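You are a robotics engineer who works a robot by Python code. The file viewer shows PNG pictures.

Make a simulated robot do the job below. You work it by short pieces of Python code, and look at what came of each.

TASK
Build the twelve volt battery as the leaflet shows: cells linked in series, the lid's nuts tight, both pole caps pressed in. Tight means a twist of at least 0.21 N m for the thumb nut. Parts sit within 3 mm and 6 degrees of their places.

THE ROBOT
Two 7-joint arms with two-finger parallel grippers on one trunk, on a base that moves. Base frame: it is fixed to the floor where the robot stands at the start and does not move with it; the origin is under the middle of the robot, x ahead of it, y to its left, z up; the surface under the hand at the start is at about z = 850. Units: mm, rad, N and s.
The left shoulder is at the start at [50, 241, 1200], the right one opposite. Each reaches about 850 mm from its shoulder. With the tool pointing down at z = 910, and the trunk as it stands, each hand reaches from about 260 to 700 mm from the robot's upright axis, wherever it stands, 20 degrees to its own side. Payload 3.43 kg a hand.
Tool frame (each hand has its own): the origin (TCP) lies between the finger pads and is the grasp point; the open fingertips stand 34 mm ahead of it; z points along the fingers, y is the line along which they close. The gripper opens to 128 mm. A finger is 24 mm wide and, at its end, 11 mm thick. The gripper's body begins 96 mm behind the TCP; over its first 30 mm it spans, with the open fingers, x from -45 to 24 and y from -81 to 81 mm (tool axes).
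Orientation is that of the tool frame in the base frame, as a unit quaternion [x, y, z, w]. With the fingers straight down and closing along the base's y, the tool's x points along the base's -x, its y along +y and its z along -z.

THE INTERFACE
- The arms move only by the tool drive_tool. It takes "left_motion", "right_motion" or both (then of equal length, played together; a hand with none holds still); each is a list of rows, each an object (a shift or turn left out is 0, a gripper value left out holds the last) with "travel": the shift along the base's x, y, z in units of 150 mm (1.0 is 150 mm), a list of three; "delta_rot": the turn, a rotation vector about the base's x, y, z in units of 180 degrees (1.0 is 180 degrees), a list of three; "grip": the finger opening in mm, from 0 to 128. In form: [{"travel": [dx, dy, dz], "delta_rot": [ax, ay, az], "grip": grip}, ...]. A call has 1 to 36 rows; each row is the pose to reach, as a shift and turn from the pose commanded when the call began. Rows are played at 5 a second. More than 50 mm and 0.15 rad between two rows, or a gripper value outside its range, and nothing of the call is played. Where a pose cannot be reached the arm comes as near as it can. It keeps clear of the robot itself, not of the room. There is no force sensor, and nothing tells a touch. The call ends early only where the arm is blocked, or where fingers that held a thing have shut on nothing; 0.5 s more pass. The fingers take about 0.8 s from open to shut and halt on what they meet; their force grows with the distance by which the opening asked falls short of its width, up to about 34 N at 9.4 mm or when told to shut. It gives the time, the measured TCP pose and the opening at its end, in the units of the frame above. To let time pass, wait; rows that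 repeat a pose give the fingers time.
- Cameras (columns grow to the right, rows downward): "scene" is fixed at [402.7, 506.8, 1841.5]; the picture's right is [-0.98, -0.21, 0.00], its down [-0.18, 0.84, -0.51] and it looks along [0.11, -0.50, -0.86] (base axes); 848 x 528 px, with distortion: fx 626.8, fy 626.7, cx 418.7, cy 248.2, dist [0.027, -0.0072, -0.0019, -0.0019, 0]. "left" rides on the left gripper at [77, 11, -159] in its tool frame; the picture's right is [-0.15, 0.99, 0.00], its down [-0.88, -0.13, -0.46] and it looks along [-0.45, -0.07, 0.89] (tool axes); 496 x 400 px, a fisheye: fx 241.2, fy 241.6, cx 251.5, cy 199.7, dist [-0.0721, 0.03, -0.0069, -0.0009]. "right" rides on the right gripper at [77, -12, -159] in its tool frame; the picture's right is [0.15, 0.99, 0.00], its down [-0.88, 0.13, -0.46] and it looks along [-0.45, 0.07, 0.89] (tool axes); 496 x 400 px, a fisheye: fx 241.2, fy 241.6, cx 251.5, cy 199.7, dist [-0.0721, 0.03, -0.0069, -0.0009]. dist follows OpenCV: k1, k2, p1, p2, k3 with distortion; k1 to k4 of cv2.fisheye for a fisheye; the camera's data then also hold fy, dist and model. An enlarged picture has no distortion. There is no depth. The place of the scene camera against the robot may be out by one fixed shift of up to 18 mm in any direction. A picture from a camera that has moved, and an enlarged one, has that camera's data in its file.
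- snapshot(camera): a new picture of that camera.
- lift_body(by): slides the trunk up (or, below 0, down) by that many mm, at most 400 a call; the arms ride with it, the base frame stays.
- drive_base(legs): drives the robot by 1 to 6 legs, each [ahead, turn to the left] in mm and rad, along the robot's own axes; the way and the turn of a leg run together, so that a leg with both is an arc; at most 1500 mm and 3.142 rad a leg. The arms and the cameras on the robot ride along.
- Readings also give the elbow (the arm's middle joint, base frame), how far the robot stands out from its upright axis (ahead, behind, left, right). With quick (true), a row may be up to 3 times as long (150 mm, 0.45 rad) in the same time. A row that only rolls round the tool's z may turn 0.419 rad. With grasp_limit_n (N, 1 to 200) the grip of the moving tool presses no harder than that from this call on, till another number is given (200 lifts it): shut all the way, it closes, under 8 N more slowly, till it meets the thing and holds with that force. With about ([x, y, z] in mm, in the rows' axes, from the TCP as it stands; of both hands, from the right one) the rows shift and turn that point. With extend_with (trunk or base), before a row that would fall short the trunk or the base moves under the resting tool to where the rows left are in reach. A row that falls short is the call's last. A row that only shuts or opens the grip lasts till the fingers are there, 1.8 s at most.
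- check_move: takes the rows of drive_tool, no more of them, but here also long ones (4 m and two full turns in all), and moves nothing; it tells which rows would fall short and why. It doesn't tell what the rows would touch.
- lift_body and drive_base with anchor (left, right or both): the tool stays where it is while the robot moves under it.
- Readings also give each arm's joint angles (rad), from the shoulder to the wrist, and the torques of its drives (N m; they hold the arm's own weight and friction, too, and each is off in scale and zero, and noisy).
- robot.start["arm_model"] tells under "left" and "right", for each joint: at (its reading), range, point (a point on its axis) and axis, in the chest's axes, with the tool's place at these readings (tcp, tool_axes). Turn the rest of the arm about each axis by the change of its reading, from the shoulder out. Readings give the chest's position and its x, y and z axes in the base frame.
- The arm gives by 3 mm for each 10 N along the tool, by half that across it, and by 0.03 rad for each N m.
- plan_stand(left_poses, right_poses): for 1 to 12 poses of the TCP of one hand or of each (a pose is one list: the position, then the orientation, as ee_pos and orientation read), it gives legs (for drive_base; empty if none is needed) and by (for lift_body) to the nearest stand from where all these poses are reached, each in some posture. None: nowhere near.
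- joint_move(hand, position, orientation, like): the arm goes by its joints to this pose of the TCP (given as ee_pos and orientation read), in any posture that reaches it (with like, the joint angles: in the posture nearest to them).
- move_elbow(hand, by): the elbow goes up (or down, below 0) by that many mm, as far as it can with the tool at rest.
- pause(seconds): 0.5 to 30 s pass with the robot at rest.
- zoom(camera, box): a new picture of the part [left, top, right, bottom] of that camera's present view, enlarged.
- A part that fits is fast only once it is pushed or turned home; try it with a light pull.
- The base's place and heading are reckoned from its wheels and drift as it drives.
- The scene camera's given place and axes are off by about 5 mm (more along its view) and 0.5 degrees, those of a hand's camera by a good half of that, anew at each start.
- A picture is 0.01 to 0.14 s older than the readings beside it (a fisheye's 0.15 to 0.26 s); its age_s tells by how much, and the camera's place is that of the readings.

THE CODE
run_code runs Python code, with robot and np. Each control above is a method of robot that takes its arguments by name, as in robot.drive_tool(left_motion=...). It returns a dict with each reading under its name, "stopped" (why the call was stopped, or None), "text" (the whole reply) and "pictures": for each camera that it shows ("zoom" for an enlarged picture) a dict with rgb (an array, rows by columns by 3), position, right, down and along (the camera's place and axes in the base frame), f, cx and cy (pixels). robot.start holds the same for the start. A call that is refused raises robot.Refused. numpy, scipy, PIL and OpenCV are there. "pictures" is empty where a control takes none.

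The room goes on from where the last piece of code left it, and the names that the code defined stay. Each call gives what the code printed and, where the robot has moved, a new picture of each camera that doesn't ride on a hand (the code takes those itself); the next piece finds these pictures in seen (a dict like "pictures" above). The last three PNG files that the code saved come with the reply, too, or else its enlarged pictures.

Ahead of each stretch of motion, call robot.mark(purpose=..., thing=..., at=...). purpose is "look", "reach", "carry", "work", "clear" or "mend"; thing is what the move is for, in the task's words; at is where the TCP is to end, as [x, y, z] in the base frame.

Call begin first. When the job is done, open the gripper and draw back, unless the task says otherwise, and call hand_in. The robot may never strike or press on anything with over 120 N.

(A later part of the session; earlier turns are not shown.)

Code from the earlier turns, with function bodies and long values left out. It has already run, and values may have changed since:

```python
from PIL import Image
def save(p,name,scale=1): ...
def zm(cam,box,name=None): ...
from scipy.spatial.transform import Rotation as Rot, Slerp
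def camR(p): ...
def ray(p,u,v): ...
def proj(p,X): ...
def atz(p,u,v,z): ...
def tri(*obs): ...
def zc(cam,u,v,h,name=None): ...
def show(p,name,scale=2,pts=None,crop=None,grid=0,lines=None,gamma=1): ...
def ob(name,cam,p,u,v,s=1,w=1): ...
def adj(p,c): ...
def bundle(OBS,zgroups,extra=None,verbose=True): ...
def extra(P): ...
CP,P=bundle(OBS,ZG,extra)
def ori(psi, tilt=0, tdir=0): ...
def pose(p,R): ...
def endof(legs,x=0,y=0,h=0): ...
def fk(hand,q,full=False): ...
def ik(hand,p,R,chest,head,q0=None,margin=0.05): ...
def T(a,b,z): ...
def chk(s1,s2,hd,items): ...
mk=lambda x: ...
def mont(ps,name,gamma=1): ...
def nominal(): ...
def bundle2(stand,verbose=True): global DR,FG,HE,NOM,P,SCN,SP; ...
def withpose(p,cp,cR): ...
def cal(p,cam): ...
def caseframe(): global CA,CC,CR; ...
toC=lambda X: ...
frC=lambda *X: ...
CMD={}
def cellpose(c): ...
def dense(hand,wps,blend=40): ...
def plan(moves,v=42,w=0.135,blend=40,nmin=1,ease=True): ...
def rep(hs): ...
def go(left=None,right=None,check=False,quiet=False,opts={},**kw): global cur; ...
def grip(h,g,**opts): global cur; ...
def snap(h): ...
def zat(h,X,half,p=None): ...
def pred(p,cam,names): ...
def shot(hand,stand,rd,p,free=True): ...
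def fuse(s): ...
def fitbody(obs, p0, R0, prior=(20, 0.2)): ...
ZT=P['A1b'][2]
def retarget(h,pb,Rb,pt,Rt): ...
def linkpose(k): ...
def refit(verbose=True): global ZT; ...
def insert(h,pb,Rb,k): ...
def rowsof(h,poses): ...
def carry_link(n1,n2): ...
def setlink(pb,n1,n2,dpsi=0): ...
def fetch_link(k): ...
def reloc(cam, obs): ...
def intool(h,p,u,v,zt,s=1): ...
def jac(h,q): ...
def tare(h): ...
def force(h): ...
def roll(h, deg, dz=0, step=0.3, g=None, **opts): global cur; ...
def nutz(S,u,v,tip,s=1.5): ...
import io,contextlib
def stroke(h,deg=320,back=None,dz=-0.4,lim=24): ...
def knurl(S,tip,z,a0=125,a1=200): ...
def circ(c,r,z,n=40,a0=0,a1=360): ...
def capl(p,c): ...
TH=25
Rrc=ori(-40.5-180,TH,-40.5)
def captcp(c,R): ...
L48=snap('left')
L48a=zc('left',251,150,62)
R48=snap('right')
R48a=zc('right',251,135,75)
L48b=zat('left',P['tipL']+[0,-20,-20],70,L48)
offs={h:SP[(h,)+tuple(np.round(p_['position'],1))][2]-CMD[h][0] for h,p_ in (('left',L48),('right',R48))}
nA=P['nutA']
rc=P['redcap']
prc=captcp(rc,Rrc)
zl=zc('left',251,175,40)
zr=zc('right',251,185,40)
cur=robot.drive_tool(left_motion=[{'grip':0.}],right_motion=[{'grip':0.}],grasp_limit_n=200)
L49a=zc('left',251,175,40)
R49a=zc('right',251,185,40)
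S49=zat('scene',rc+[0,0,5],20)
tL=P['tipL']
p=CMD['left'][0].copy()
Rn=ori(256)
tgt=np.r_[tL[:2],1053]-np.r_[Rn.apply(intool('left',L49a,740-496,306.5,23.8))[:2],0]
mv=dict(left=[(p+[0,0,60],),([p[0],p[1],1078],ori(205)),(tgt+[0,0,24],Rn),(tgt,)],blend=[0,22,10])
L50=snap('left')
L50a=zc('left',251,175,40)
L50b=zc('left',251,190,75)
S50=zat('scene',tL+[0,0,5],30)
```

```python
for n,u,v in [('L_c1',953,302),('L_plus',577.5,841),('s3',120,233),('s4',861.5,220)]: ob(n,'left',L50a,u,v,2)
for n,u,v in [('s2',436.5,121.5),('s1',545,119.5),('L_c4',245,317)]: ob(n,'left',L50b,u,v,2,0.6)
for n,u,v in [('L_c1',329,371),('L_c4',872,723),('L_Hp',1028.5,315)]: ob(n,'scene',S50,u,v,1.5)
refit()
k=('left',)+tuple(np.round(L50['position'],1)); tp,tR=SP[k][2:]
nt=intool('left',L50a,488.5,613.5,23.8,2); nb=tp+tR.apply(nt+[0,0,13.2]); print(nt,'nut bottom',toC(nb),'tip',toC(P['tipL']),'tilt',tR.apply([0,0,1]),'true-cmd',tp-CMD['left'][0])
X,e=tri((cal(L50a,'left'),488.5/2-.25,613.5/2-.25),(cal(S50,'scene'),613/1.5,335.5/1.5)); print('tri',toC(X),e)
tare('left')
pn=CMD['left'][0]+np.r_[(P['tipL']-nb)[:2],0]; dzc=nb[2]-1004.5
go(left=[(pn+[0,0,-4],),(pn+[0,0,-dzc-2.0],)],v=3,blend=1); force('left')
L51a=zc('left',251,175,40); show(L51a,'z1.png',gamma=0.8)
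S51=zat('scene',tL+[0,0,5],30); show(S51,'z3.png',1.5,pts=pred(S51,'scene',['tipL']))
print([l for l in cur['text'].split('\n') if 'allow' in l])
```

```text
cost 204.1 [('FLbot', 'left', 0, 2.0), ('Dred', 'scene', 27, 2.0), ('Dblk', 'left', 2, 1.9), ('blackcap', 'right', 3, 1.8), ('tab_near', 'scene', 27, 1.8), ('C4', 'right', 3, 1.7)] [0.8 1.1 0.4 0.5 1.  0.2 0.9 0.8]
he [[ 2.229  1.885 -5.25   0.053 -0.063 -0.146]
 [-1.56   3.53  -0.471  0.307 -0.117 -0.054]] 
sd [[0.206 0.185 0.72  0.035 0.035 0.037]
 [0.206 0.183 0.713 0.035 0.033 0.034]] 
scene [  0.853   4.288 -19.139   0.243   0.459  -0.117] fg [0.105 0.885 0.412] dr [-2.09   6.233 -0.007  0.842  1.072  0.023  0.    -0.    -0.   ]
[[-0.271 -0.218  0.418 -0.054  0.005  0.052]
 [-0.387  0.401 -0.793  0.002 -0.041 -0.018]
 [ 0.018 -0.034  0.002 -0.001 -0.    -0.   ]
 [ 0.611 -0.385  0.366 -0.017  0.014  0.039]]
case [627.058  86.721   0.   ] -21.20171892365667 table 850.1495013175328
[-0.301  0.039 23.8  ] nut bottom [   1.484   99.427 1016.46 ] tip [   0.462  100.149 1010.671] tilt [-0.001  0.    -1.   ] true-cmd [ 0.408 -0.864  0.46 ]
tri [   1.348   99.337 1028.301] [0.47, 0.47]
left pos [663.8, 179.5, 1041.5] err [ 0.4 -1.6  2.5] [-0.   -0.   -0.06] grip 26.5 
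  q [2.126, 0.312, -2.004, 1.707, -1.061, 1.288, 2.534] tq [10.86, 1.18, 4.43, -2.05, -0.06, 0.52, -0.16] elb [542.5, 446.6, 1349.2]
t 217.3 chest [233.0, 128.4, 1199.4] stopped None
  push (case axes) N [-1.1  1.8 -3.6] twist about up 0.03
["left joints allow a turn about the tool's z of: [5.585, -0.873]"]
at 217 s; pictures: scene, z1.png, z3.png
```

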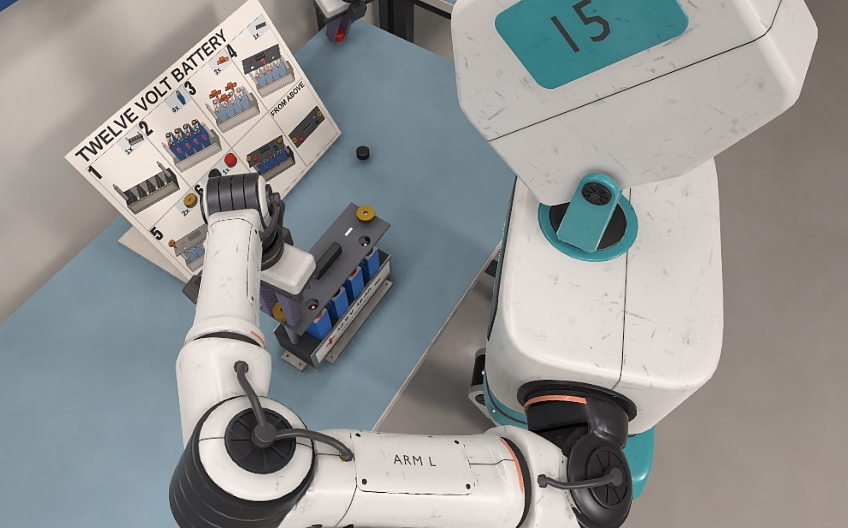

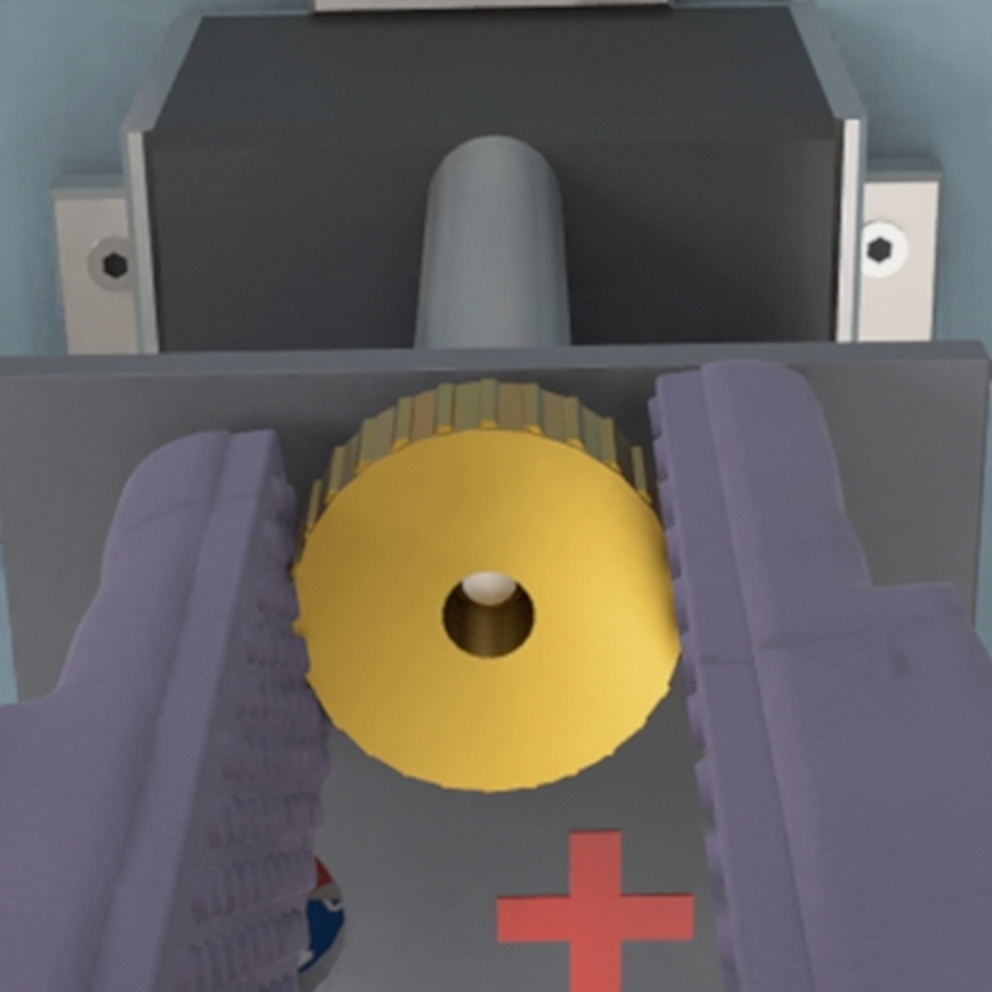

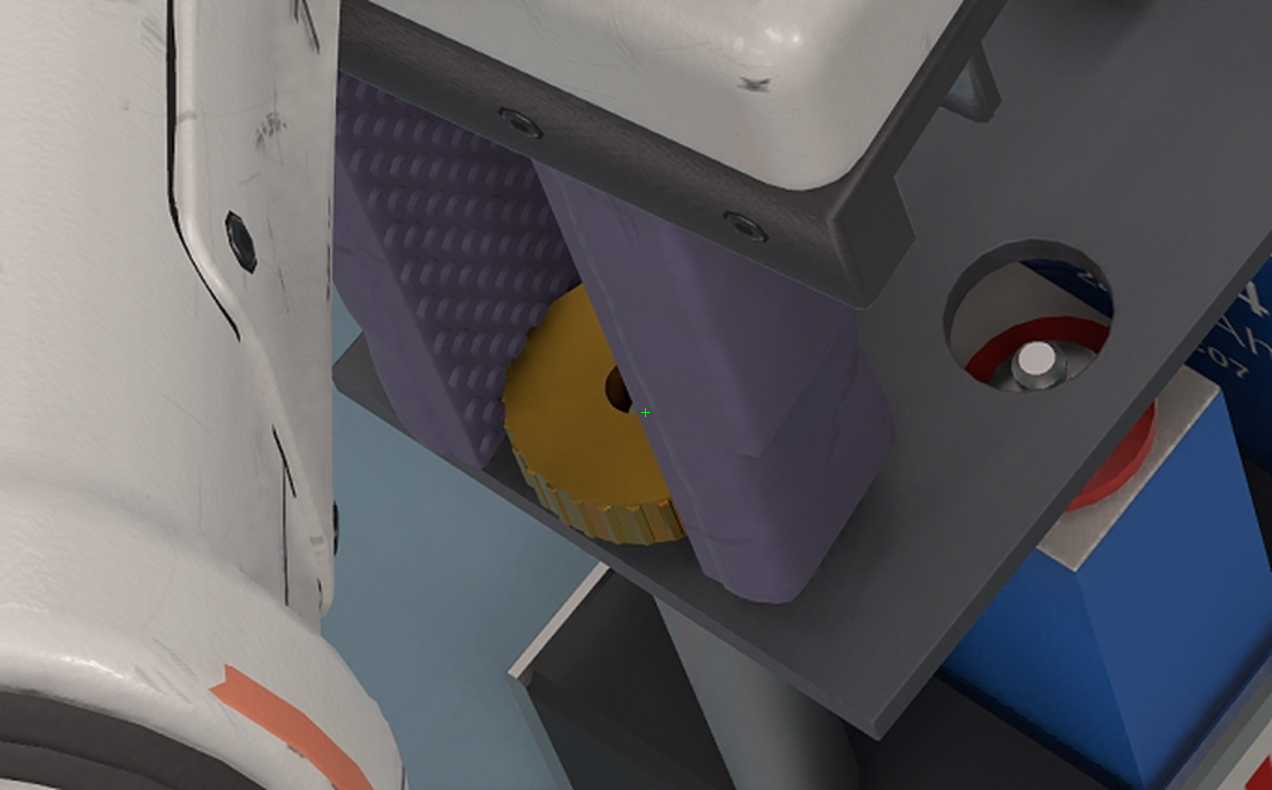

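```python
print(CMD)
S=zat('scene',tL+[0,0,5],30); show(S,'z1.png',scale=1.5)
```

```text
{'left': [array([ 663.382,  181.078, 1039.04 ]), Rotation.from_matrix(array([[ 0.242,  0.97 , -0.   ],
                            [ 0.97 , -0.242,  0.   ],
                            [ 0.   , -0.   , -1.   ]])), 0.0], 'right': [array([ 795.293, -549.89 ,  892.501]), Rotation.from_matrix(array([[ 0.689, -0.649,  0.321],
                            [-0.589, -0.76 , -0.274],
                            [ 0.423,  0.   , -0.906]])), 0.0]}
at 217 s; pictures: z1.png
```

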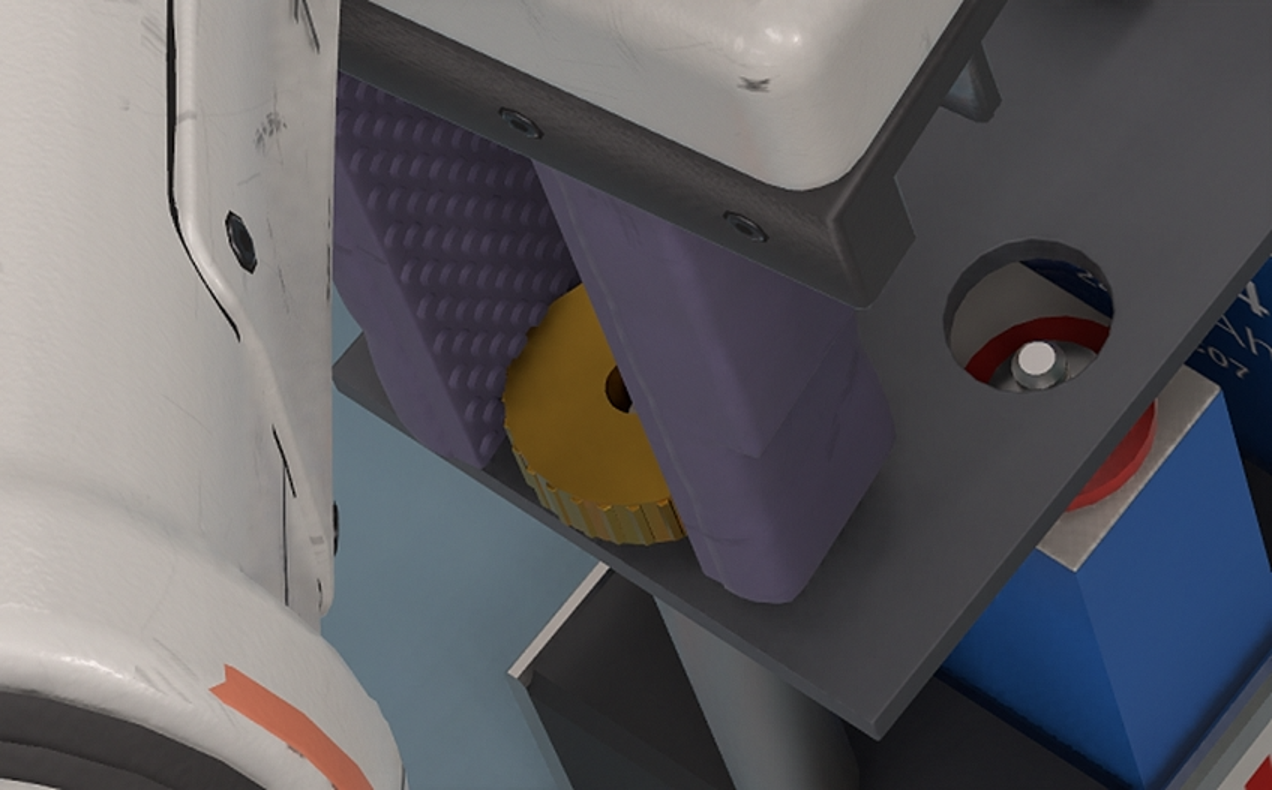

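```python
robot.mark(purpose='work',thing='thumb nut',at=(CMD['left'][0]+[0,0,-3.5]).round(1).tolist())
A0=zc('left',251,175,40)
roll('left',310,dz=-0.3)
B0=zc('left',251,175,40)
print(cur['left_joint angles'],cur['left_gripper_width'])
S=zat('scene',tL+[0,0,5],30); show(S,'z1.png',scale=1.5)
mont([A0,B0],'z2.png',0.8)
```

```text
left pos [663.4, 178.8, 1040.7] err [ 0.  -2.3  2. ] [-0.36 -0.2   0.15] grip 25.4 
  q [1.742, 0.384, -1.534, 1.707, -1.4, 1.642, -2.744] tq [11.59, 1.03, 5.44, 0.05, 0.02, 1.22, -0.16] elb [576.2, 468.4, 1250.1]
t 221.7 chest [232.5, 128.3, 1199.0] stopped None
  push (case axes) N [-3.4  3.5 -0.7] twist about up -0.06
[1.742, 0.384, -1.534, 1.707, -1.4, 1.642, -2.744] 25.4
at 222 s; pictures: scene, z1.png, z2.png
```

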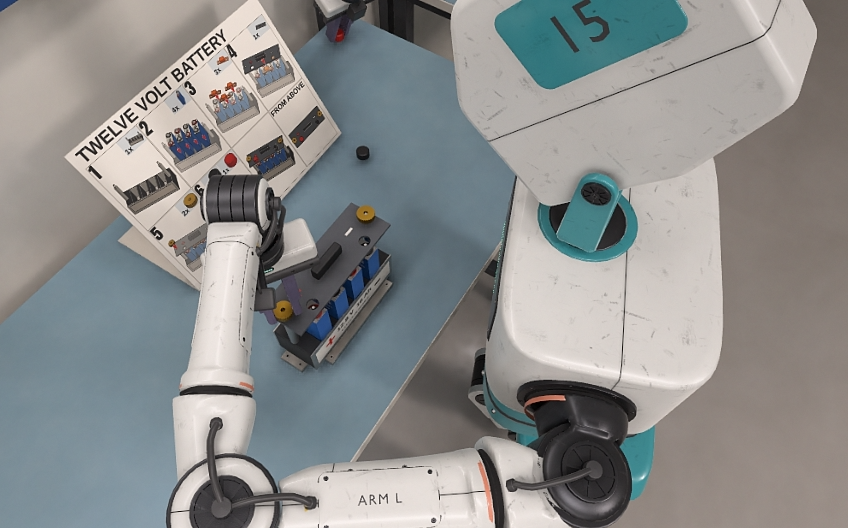

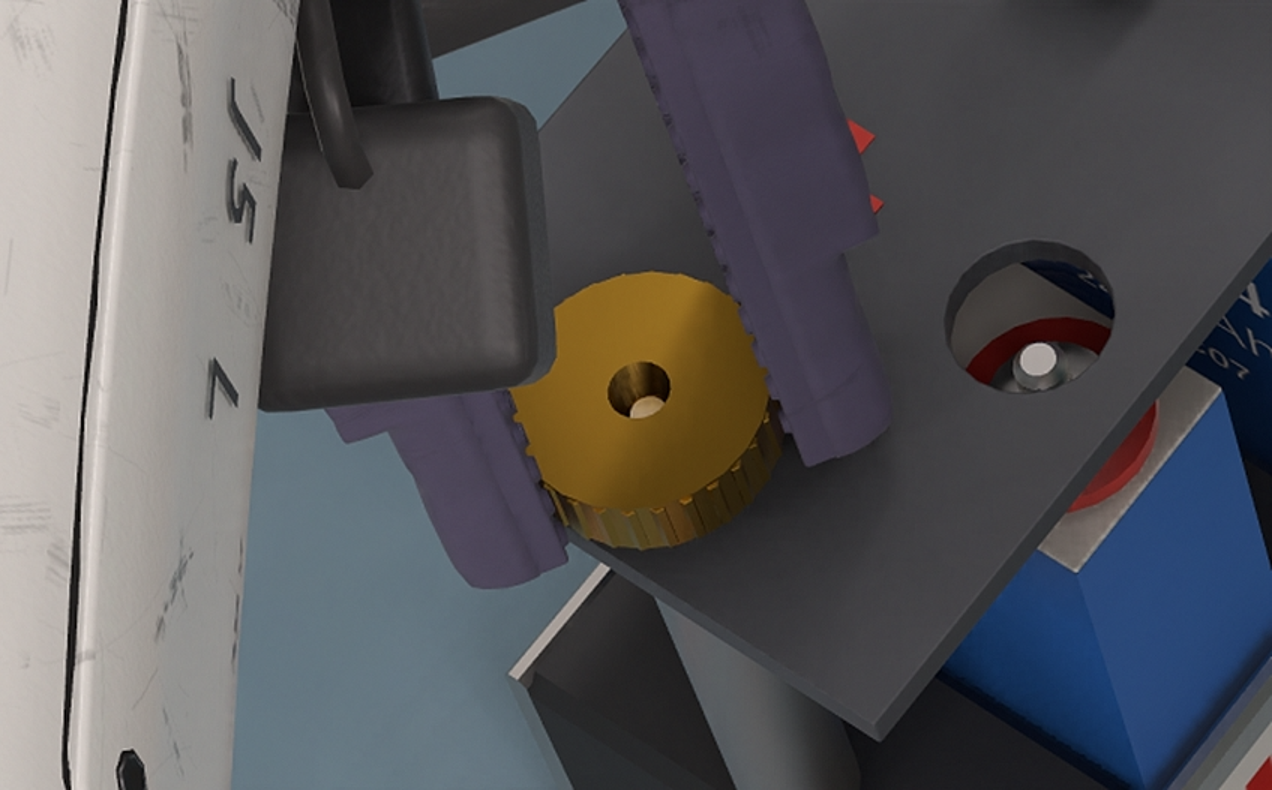

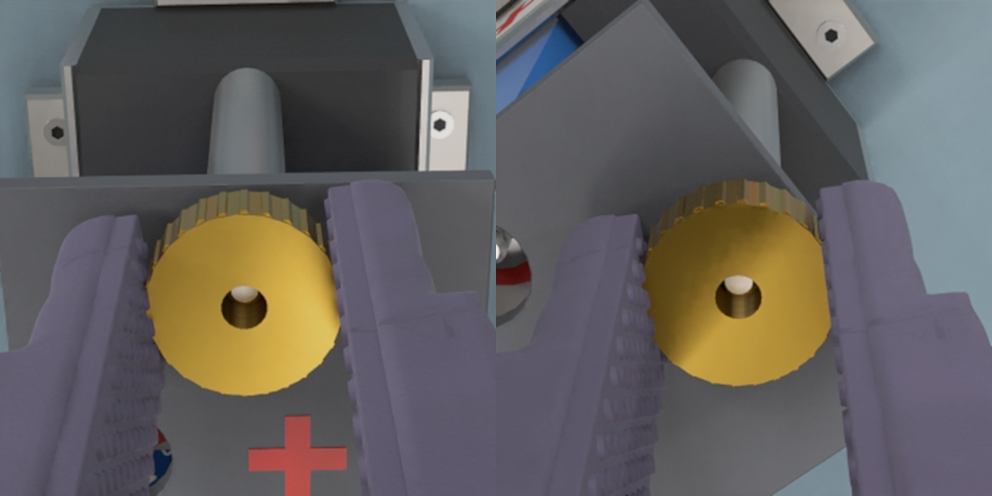

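```python
print(nutz(S,639,390,'tipL'))
ims=[]
for k in range(3):
    a,b=stroke('left',deg=310,dz=-0.85,lim=200); ims+=[a,b]
    Sk=zat('scene',tL+[0,0,5],30)
    if k==0: S_1=Sk
    if k==1: S_2=Sk
S=Sk; show(S,'z1.png',scale=1.5)
force('left')
mont(ims[:4],'z2.png',0.8); mont(ims[4:],'z3.png',0.8)
```

```text
(np.float64(1016.0911949943571), np.float64(0.2755750393373466))
q start [2.117, 0.318, -2.0, 1.714, -1.073, 1.288, 2.548] w 25.1
left pos [662.4, 180.9, 1038.6] err [-1.  -0.2  0.7] [ 0.  0. -0.] grip 25.1 
  q [1.744, 0.386, -1.545, 1.71, -1.396, 1.641, -2.747] tq [13.0, 0.86, 6.91, -0.67, -0.22, 0.01, -0.09] elb [576.2, 468.0, 1249.7]
t 230.1 chest [232.7, 129.4, 1198.1] stopped None
q start [2.105, 0.319, -1.986, 1.712, -1.084, 1.299, 2.55] w 24.9
left pos [663.1, 180.6, 1038.0] err [-0.3 -0.5  1. ] [ 0.    0.   -0.41] grip 24.9 
  q [1.733, 0.384, -1.532, 1.71, -1.407, 1.649, -2.752] tq [12.93, 0.87, 7.04, -1.24, -0.8, 0.12, -0.19] elb [577.0, 470.3, 1248.5]
t 239.1 chest [233.3, 130.1, 1199.4] stopped None
q start [2.103, 0.321, -1.986, 1.716, -1.087, 1.299, 2.552] w 25.4
left pos [662.2, 180.7, 1037.0] err [-1.2 -0.4  0.8] [ 0.36 -0.05 -0.16] grip 25.3 
  q [1.733, 0.386, -1.534, 1.714, -1.407, 1.649, -2.747] tq [12.99, 1.49, 7.29, -1.17, -0.66, -0.04, -0.21] elb [572.6, 465.6, 1247.8]
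t 247.6 chest [233.2, 128.9, 1199.8] stopped None
  push (case axes) N [2.1 1.  1.8] twist about up -0.09
at 248 s; pictures: scene, z1.png, z2.png, z3.png
```

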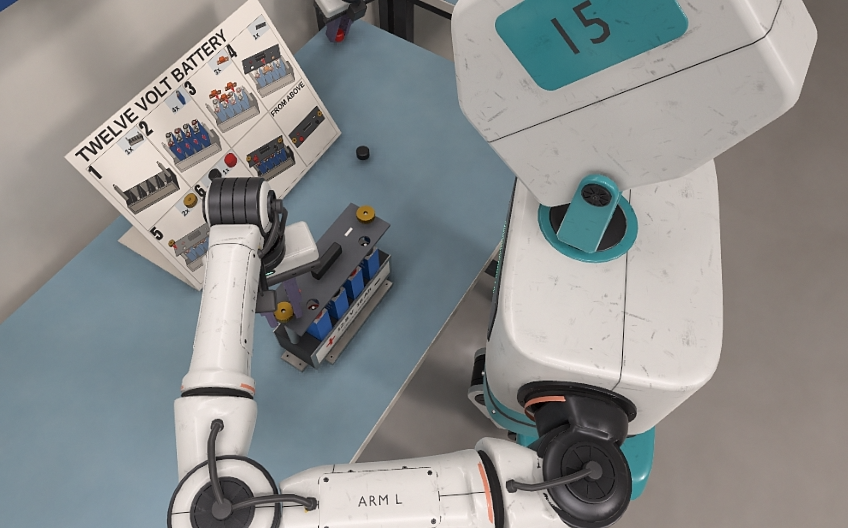

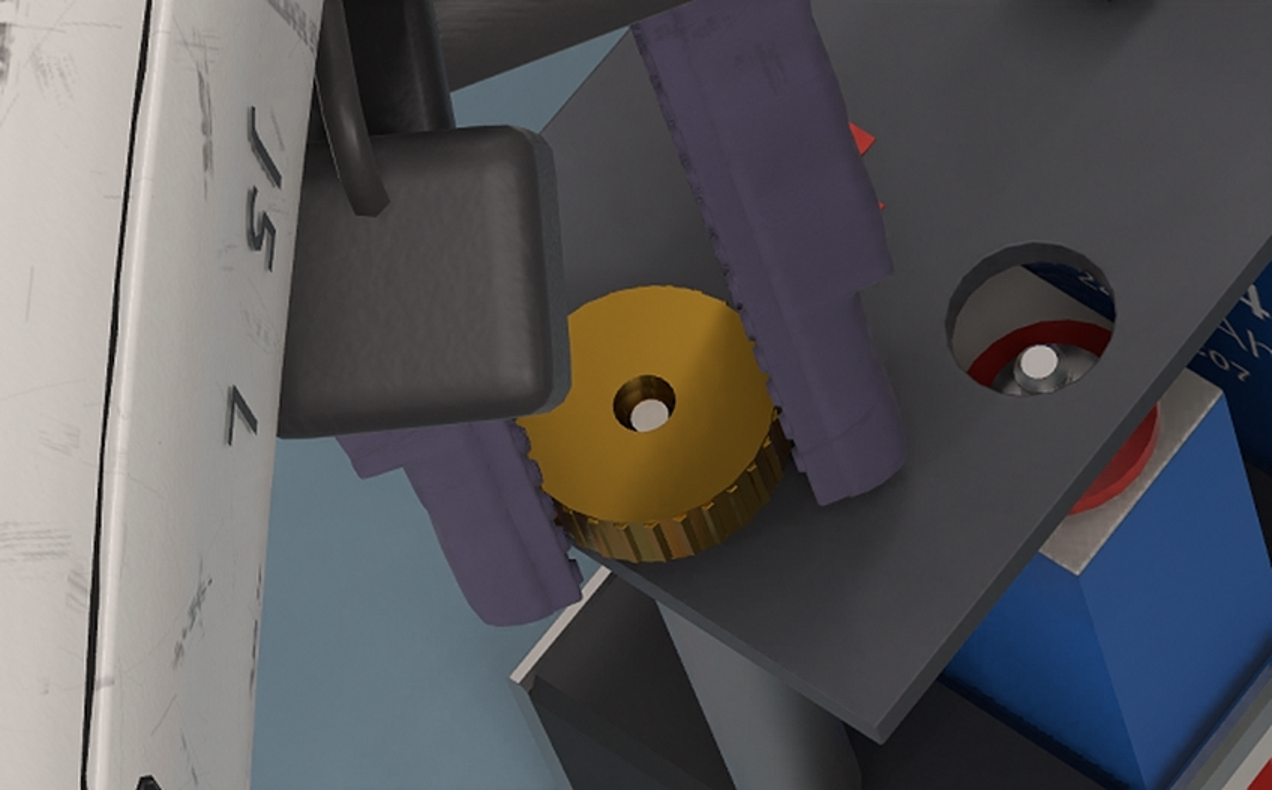

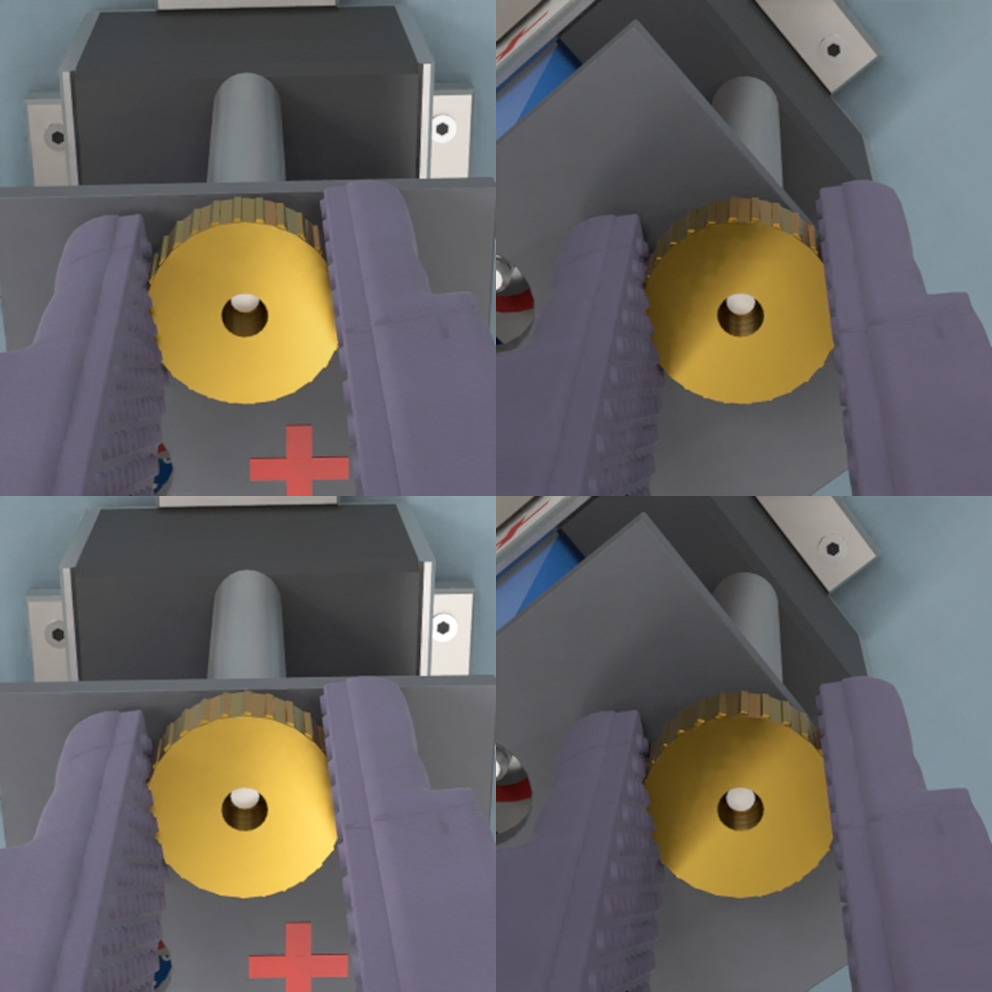

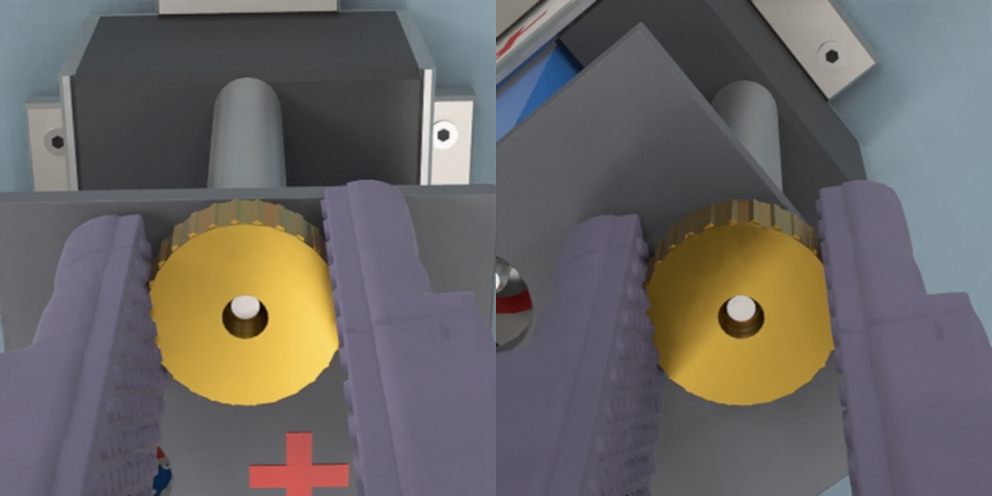

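```python
print(nutz(S,644,403,'tipL'),nutz(S,649,414,'tipL'))
S_3=S
with contextlib.redirect_stdout(io.StringIO()):
    grip('left',40); roll('left',-310,step=0.41); grip('left',0,grasp_limit_n=200)
print(cur['left_gripper_width'],cur['left_joint torques'])
a=zc('left',251,175,40)
roll('left',310,dz=-0.6,step=0.33)
b=zc('left',251,175,40)
S=zat('scene',tL+[0,0,5],30); show(S,'z1.png',scale=1.5)
mont([a,b],'z2.png',0.8)
```

```text
(np.float64(1012.8770221405462), np.float64(0.24165589386571626)) (np.float64(1010.073250336931), np.float64(0.28748006583769214))
25.3 [12.25, 0.73, 5.87, -1.68, 0.09, -0.04, -0.11]
left pos [664.0, 180.2, 1036.9] err [ 0.6 -0.9  1.3] [-0.1   0.05 -0.1 ] grip 26.4 
  q [1.735, 0.387, -1.536, 1.716, -1.407, 1.642, -2.745] tq [13.23, 0.55, 6.27, -0.68, -0.33, 0.51, -0.27] elb [577.3, 466.3, 1245.7]
t 256.3 chest [234.4, 128.9, 1199.0] stopped None
  push (case axes) N [-0.4  2.   1.2] twist about up -0.16
at 256 s; pictures: scene, z1.png, z2.png
```

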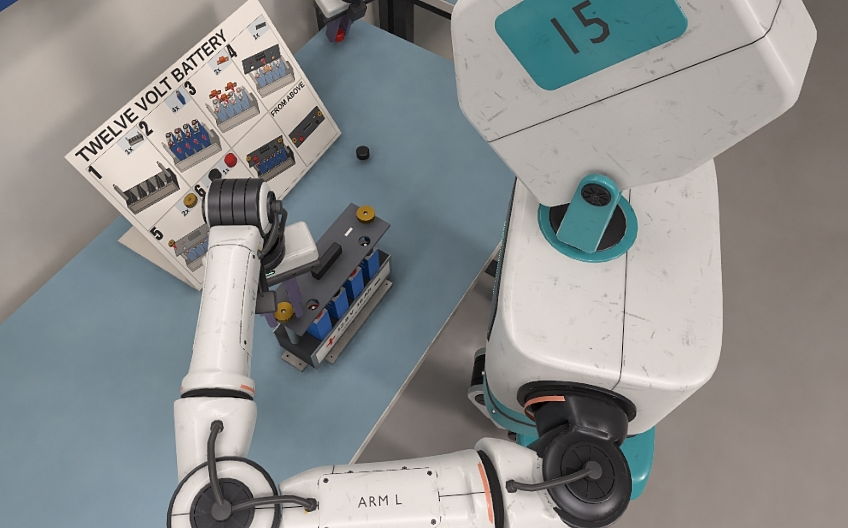

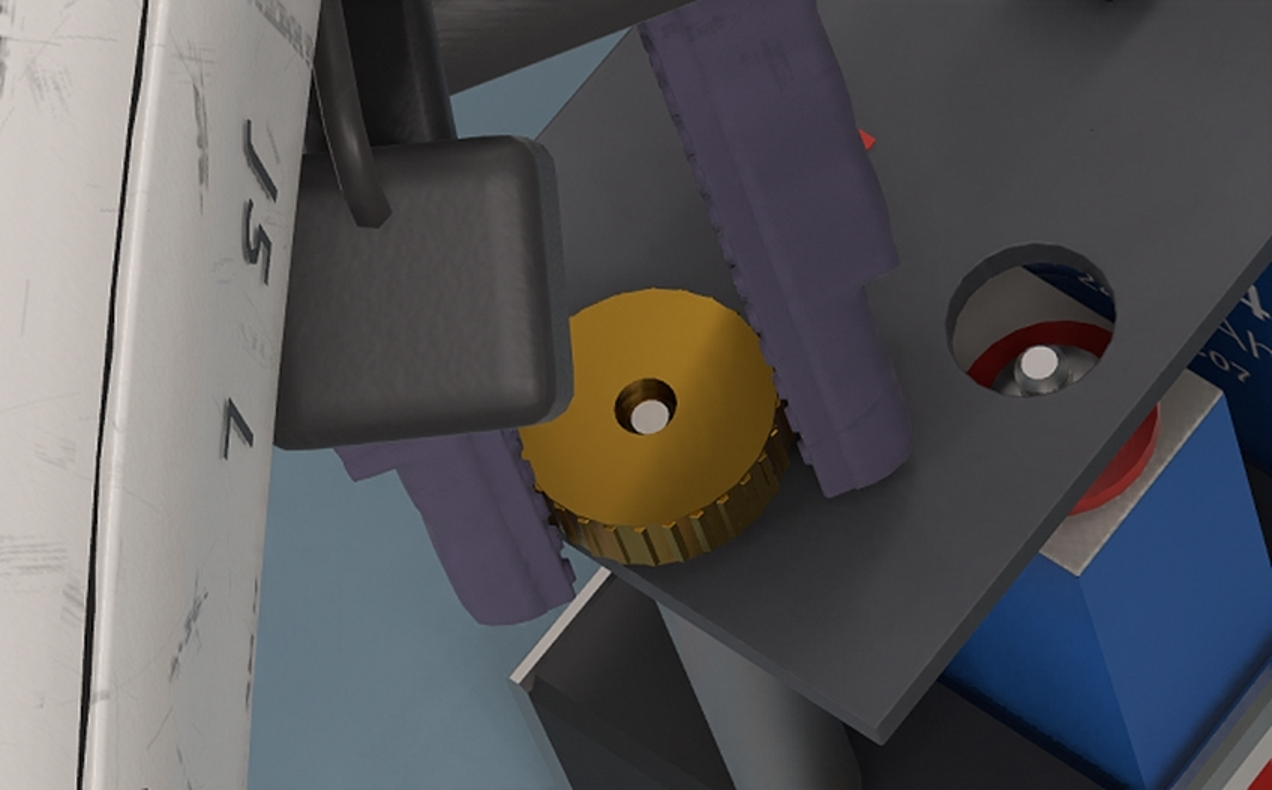

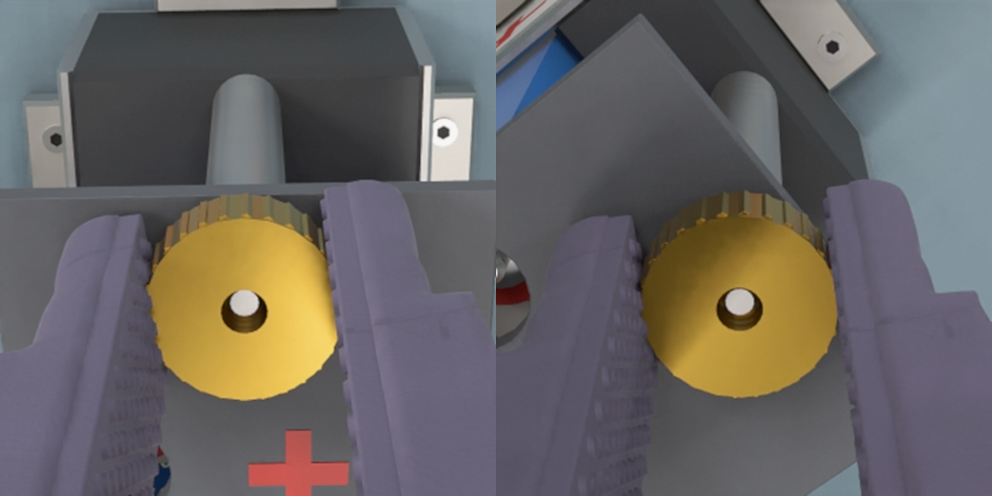

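```python
S_4=S
def crop(p,box,s,g=0.7):
    a=(255*(p['rgb']/255.)**g).astype(np.uint8)
    im=Image.fromarray(a).crop(box); return im.resize((im.width*s,im.height*s),Image.BICUBIC)
W=Image.new('RGB',(1000,1000))
for i,p in enumerate([ims[2],ims[3],ims[4],ims[5],a,b]):
    W.paste(crop(p,(135,175,360,255),2),((i%2)*500,(i//2)*170))
for i,p in enumerate([S_1,S_2,S_3,S_4]):
    W.paste(crop(p,(400,235,460,300),4),(i*245,520))
SR=zat('scene',P['tipR']+[0,0,5],30)
W.paste(crop(SR,(395,235,455,300),3),(0,790))
W.save('z1.png')
W=Image.new('RGB',(1125,800))
W.paste(crop(a,(135,175,360,255),5),(0,0)); W.paste(crop(b,(135,175,360,255),5),(0,400)); W.save('z2.png')
show(SR,'z3.png',scale=1.5)
```

```text
at 256 s; pictures: z1.png, z2.png, z3.png
```

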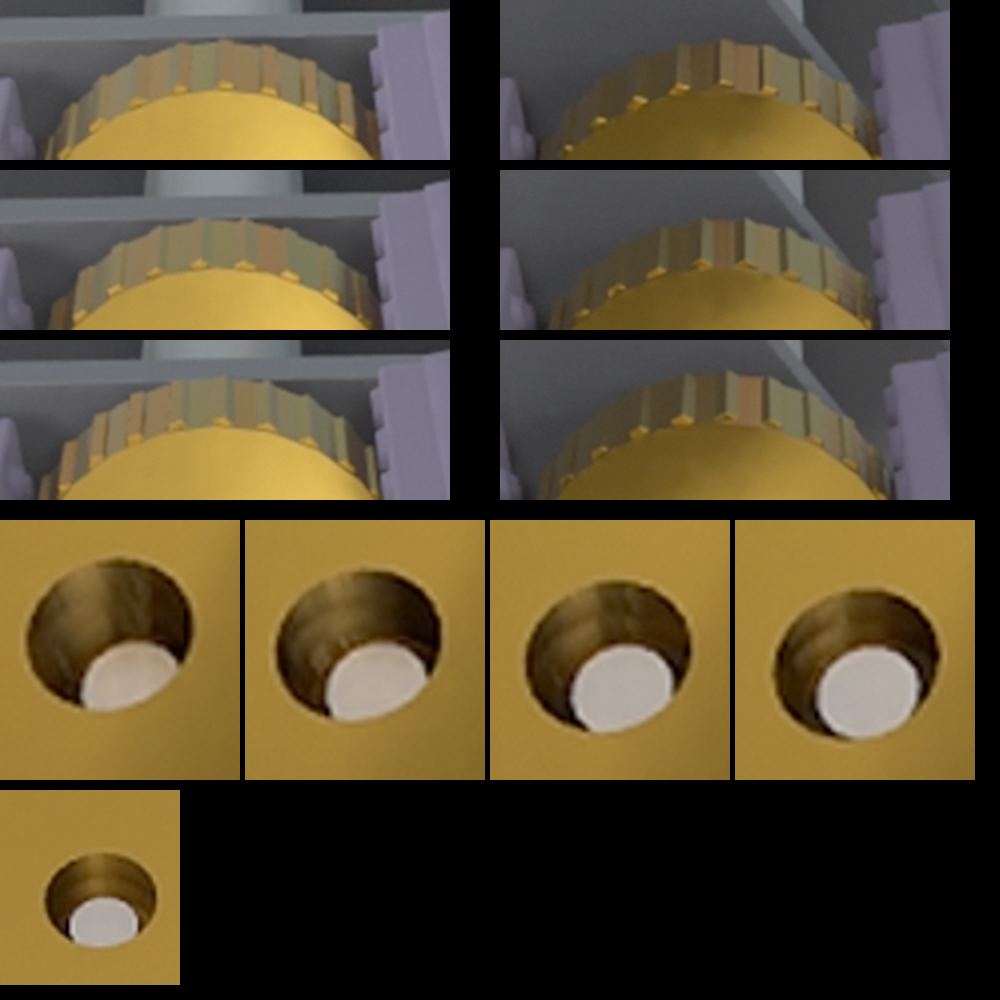

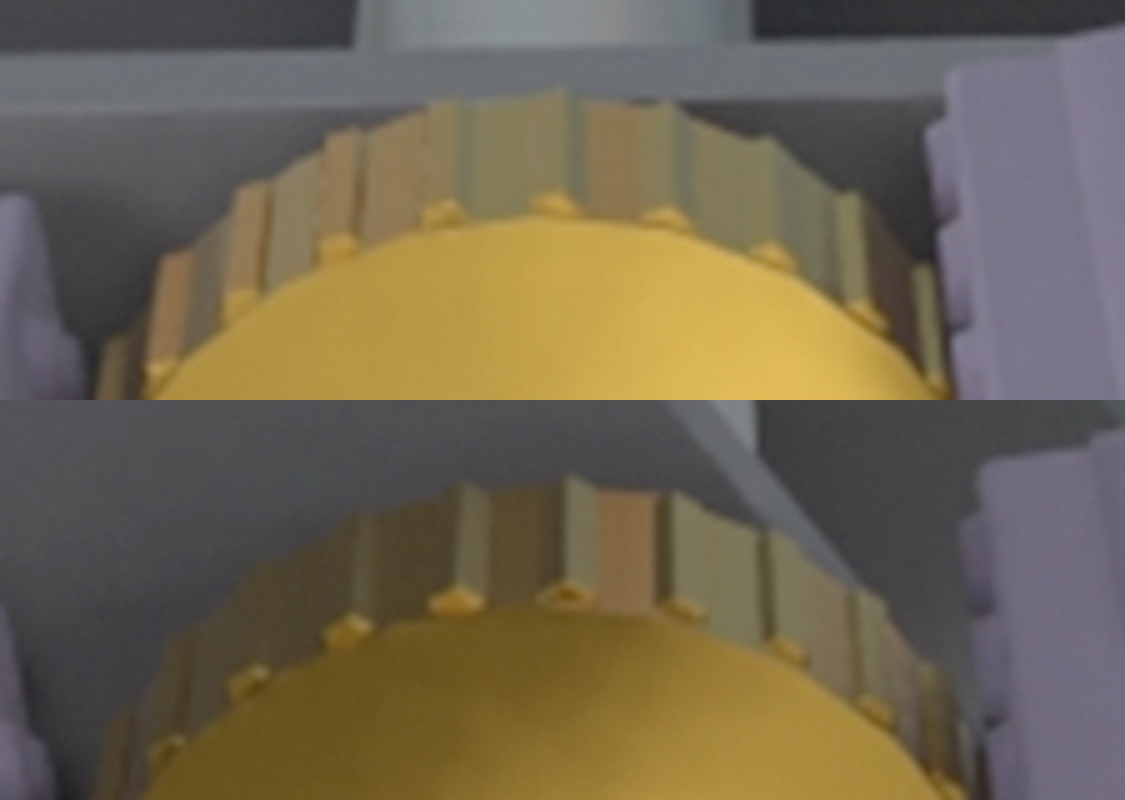

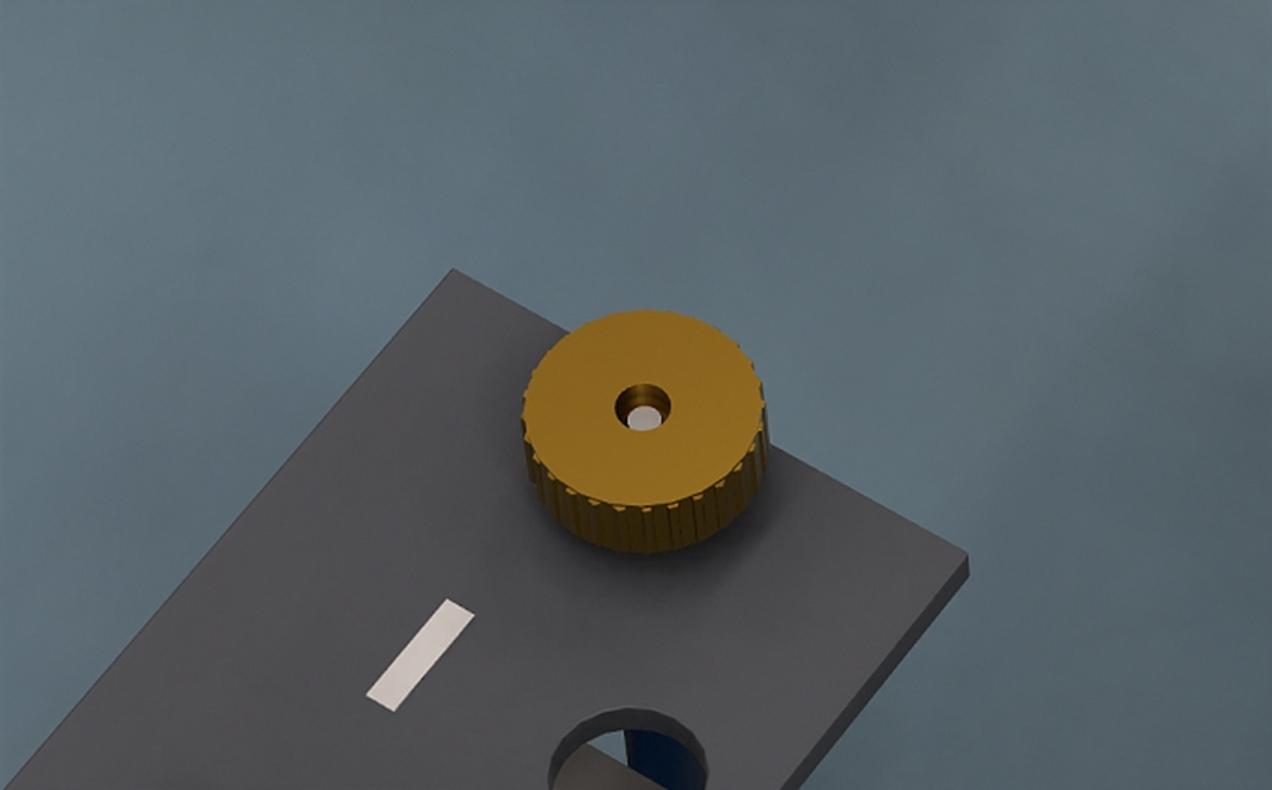

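```python
from scipy.optimize import least_squares
from scipy.ndimage import map_coordinates, gaussian_filter
def edgefit(p,tip,c0,r0,ch,sign,angs,rw=0.45):
    pc=cal(p,'scene'); a=p['rgb'].astype(float); g=gaussian_filter(a@np.array(ch),0.7)
    c=np.array(c0,float); r=r0
    for it in range(4):
        pts=[]
        for an in np.radians(angs):
            rr=np.arange(r-rw,r+rw,0.01); X=np.c_[c[0]+rr*np.cos(an),c[1]+rr*np.sin(an),np.full(len(rr),c[2])]
            uv=proj(pc,X); v=map_coordinates(g,[uv[:,1],uv[:,0]],order=3); d=sign*np.gradient(v); k=d.argmax(); pts.append(X[k,:2])
        pts=np.array(pts)
        s=least_squares(lambda x:np.linalg.norm(pts-x[:2],axis=1)-x[2],[c[0],c[1],r],loss='soft_l1',f_scale=0.03); c[:2]=s.x[:2]; r=s.x[2]
    return c,r,np.median(np.abs(s.fun))
def planept(p,u,v,z):
    o,d=ray(cal(p,'scene'),u,v); return o+d*(z-o[2])/d[2]
res=[]
for nm,p,tip,bu,tu in (('S1',S_1,'tipL',(400+110/4,235+115/4),(400+131/4,235+168/4)),('S2',S_2,'tipL',(400+113.5/4,235+126/4),(400+131/4,235+169/4)),('S3',S_3,'tipL',(400+118.5/4,235+137/4),(400+132/4,235+171/4)),('S4',S_4,'tipL',(400+122/4,235+145.5/4),(400+134/4,235+172/4)),('R',SR,'tipR',(395+101/3,235+110/3),(395+104/3,235+135/3))):
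    z=1012.5
    cb,rb,eb=edgefit(p,tip,planept(p,bu[0]-.5,bu[1]-.5,z),3.3,[1,0,-1],1,np.arange(0,360,6))
    ct,rt,et=edgefit(p,tip,planept(p,tu[0]-.5,tu[1]-.5,z),2.0,[0,0,1],-1,np.arange(195,400,5) if tip=='tipL' else np.arange(190,385,5))
    o=np.array(cal(p,'scene')['position']); d=cb-o; hd=d[:2]/np.linalg.norm(d[:2]); tn=np.linalg.norm(d[:2])/-d[2]
    off=(ct-cb)[:2]@-hd
    print(nm,cb.round(2),round(rb,3),round(eb,3),ct.round(2),round(rt,3),round(et,3),'depth',round(off/tn,2),'depth fixed r',round((off-rt+2.0)/tn,2))
```

```text
S1 [ 664.27  178.79 1012.5 ] 3.327 0.029 [ 662.7   180.81 1012.5 ] 1.951 0.011 depth 4.87 depth fixed r 4.96
S2 [ 663.97  179.19 1012.5 ] 3.33 0.02 [ 662.67  180.9  1012.5 ] 1.997 0.011 depth 4.08 depth fixed r 4.09
S3 [ 663.64  179.65 1012.5 ] 3.321 0.02 [ 662.6  181.  1012.5] 2.007 0.01 depth 3.24 depth fixed r 3.22
S4 [ 663.4   179.95 1012.5 ] 3.313 0.02 [ 662.55  181.07 1012.5 ] 2.009 0.01 depth 2.68 depth fixed r 2.66
R [ 590.87   -7.04 1012.5 ] 3.316 0.03 [ 590.26   -5.29 1012.5 ] 2.008 0.009 depth 2.7 depth fixed r 2.69
at 256 s; pictures: none, as the robot has not moved
```

```python
pl,Rl,_=CMD['left']
Rl2=Rot.from_euler('z',25,degrees=True)*Rl
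wl=[(pl+[0,0,45],Rl,44),(np.array([660,330,1100.]),Rl2,44)]
go(left=wl,check=True)
print({k:P[k].round(1) for k in ('L_Hp','L_Hm','redcap','blackcap','leafL','leafR','p1f','p4f','tipL','tipR')})
Rp=ori(42.5-180,25,42.5)
def capplace(H,R,h): return np.r_[H[:2],998.4+h+9]-R.apply([-6,0,34])   # h: stem bottom above lid top
pr=CMD['right'][0]
wr=[(pr+[0,0,40],Rrc,0),(np.array([700,-400,1040.]),ori(-200,25,-20),0),(np.array([610,-50,1105.]),ori(25-180,25,25),0),(capplace(P['L_Hp'],Rp,50),Rp,0),(capplace(P['L_Hp'],Rp,30),Rp,0)]
go(right=wr,check=True)
print(wr[-1][0])
```

```text
7 rows: every row is in reach
{'L_Hp': array([630.1, 154.9, 998.4]), 'L_Hm': array([583.4,  34.6, 998.4]), 'redcap': array([ 802. , -555.9,  869.2]), 'blackcap': array([ 665.4, -241.3,  869.2]), 'leafL': array([865.9, 107.2, 854.3]), 'leafR': array([ 722.1, -287.9,  854.3]), 'p1f': array([630.6, 155. , 987.3]), 'p4f': array([582.8,  34.8, 987.4]), 'tipL': array([ 663.7,  179.9, 1010.7]), 'tipR': array([ 591.1,   -6.7, 1010.6])}
22 rows: right hand would fall short: row 21, 22 (row 21: the arm would meet the other arm; short by 4.0 mm and 0.0 rad; the last pose is in reach with the trunk moved by -50.0 mm; with extend_with the robot looks for a place from which the rows are in reach)
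[ 623.557  148.88  1070.75 ]
at 256 s; pictures: scene
```

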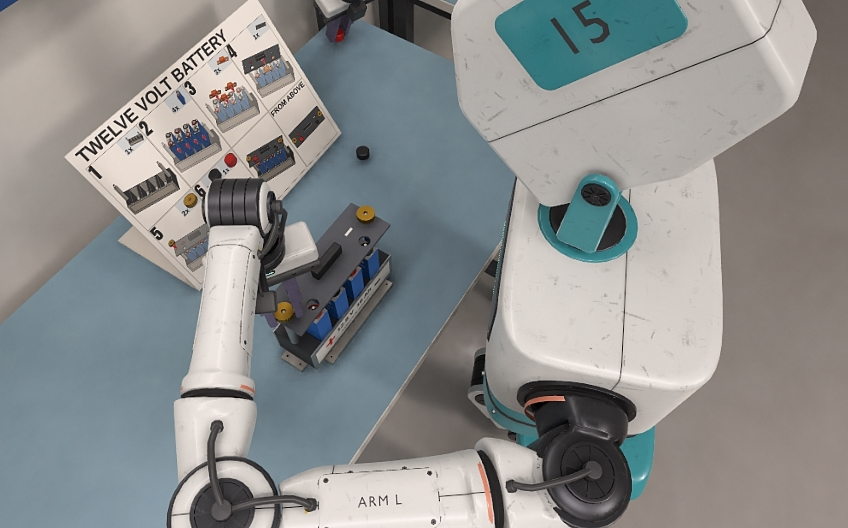

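```python
Rl2=Rot.from_euler('z',20,degrees=True)*Rl
wl=[(pl+[0,0,42],Rl,44),(np.array([645,345,1080.]),Rl2,44)]
robot.mark(purpose='clear',thing='thumb nut',at=wl[-1][0].tolist())
grip('left',44)
go(left=wl,check=True)
go(left=wl,blend=20)
S=zat('scene',tL+[0,0,5],30); show(S,'z1.png',scale=1.5)
L=snap('left'); show(L,'z2.png',scale=2)
go(right=wr,check=True)
```

```text
left pos [664.1, 180.4, 1036.9] err [ 0.7 -0.7  1.3] [-0.1   0.05 -0.1 ] grip 44.4 
  q [1.735, 0.387, -1.538, 1.714, -1.407, 1.642, -2.745] tq [12.71, 0.17, 6.92, -0.58, 0.06, -0.04, -0.09] elb [577.3, 466.3, 1245.7]
t 257.0 chest [234.4, 129.1, 1199.0] stopped None
7 rows: every row is in reach
left pos [644.5, 343.9, 1081.1] err [-0.5 -1.1  1.1] [ 0.08 -0.14  0.17] grip 44.4 
  q [1.822, 0.88, -1.491, 1.934, -1.323, 1.766, -2.644] tq [10.79, -1.34, 6.36, -0.97, -0.03, 0.09, -0.15] elb [490.2, 596.0, 1251.4]
t 258.8 chest [232.9, 128.3, 1199.7] stopped None
22 rows: every row is in reach
at 259 s; pictures: scene, z1.png, z2.png
```

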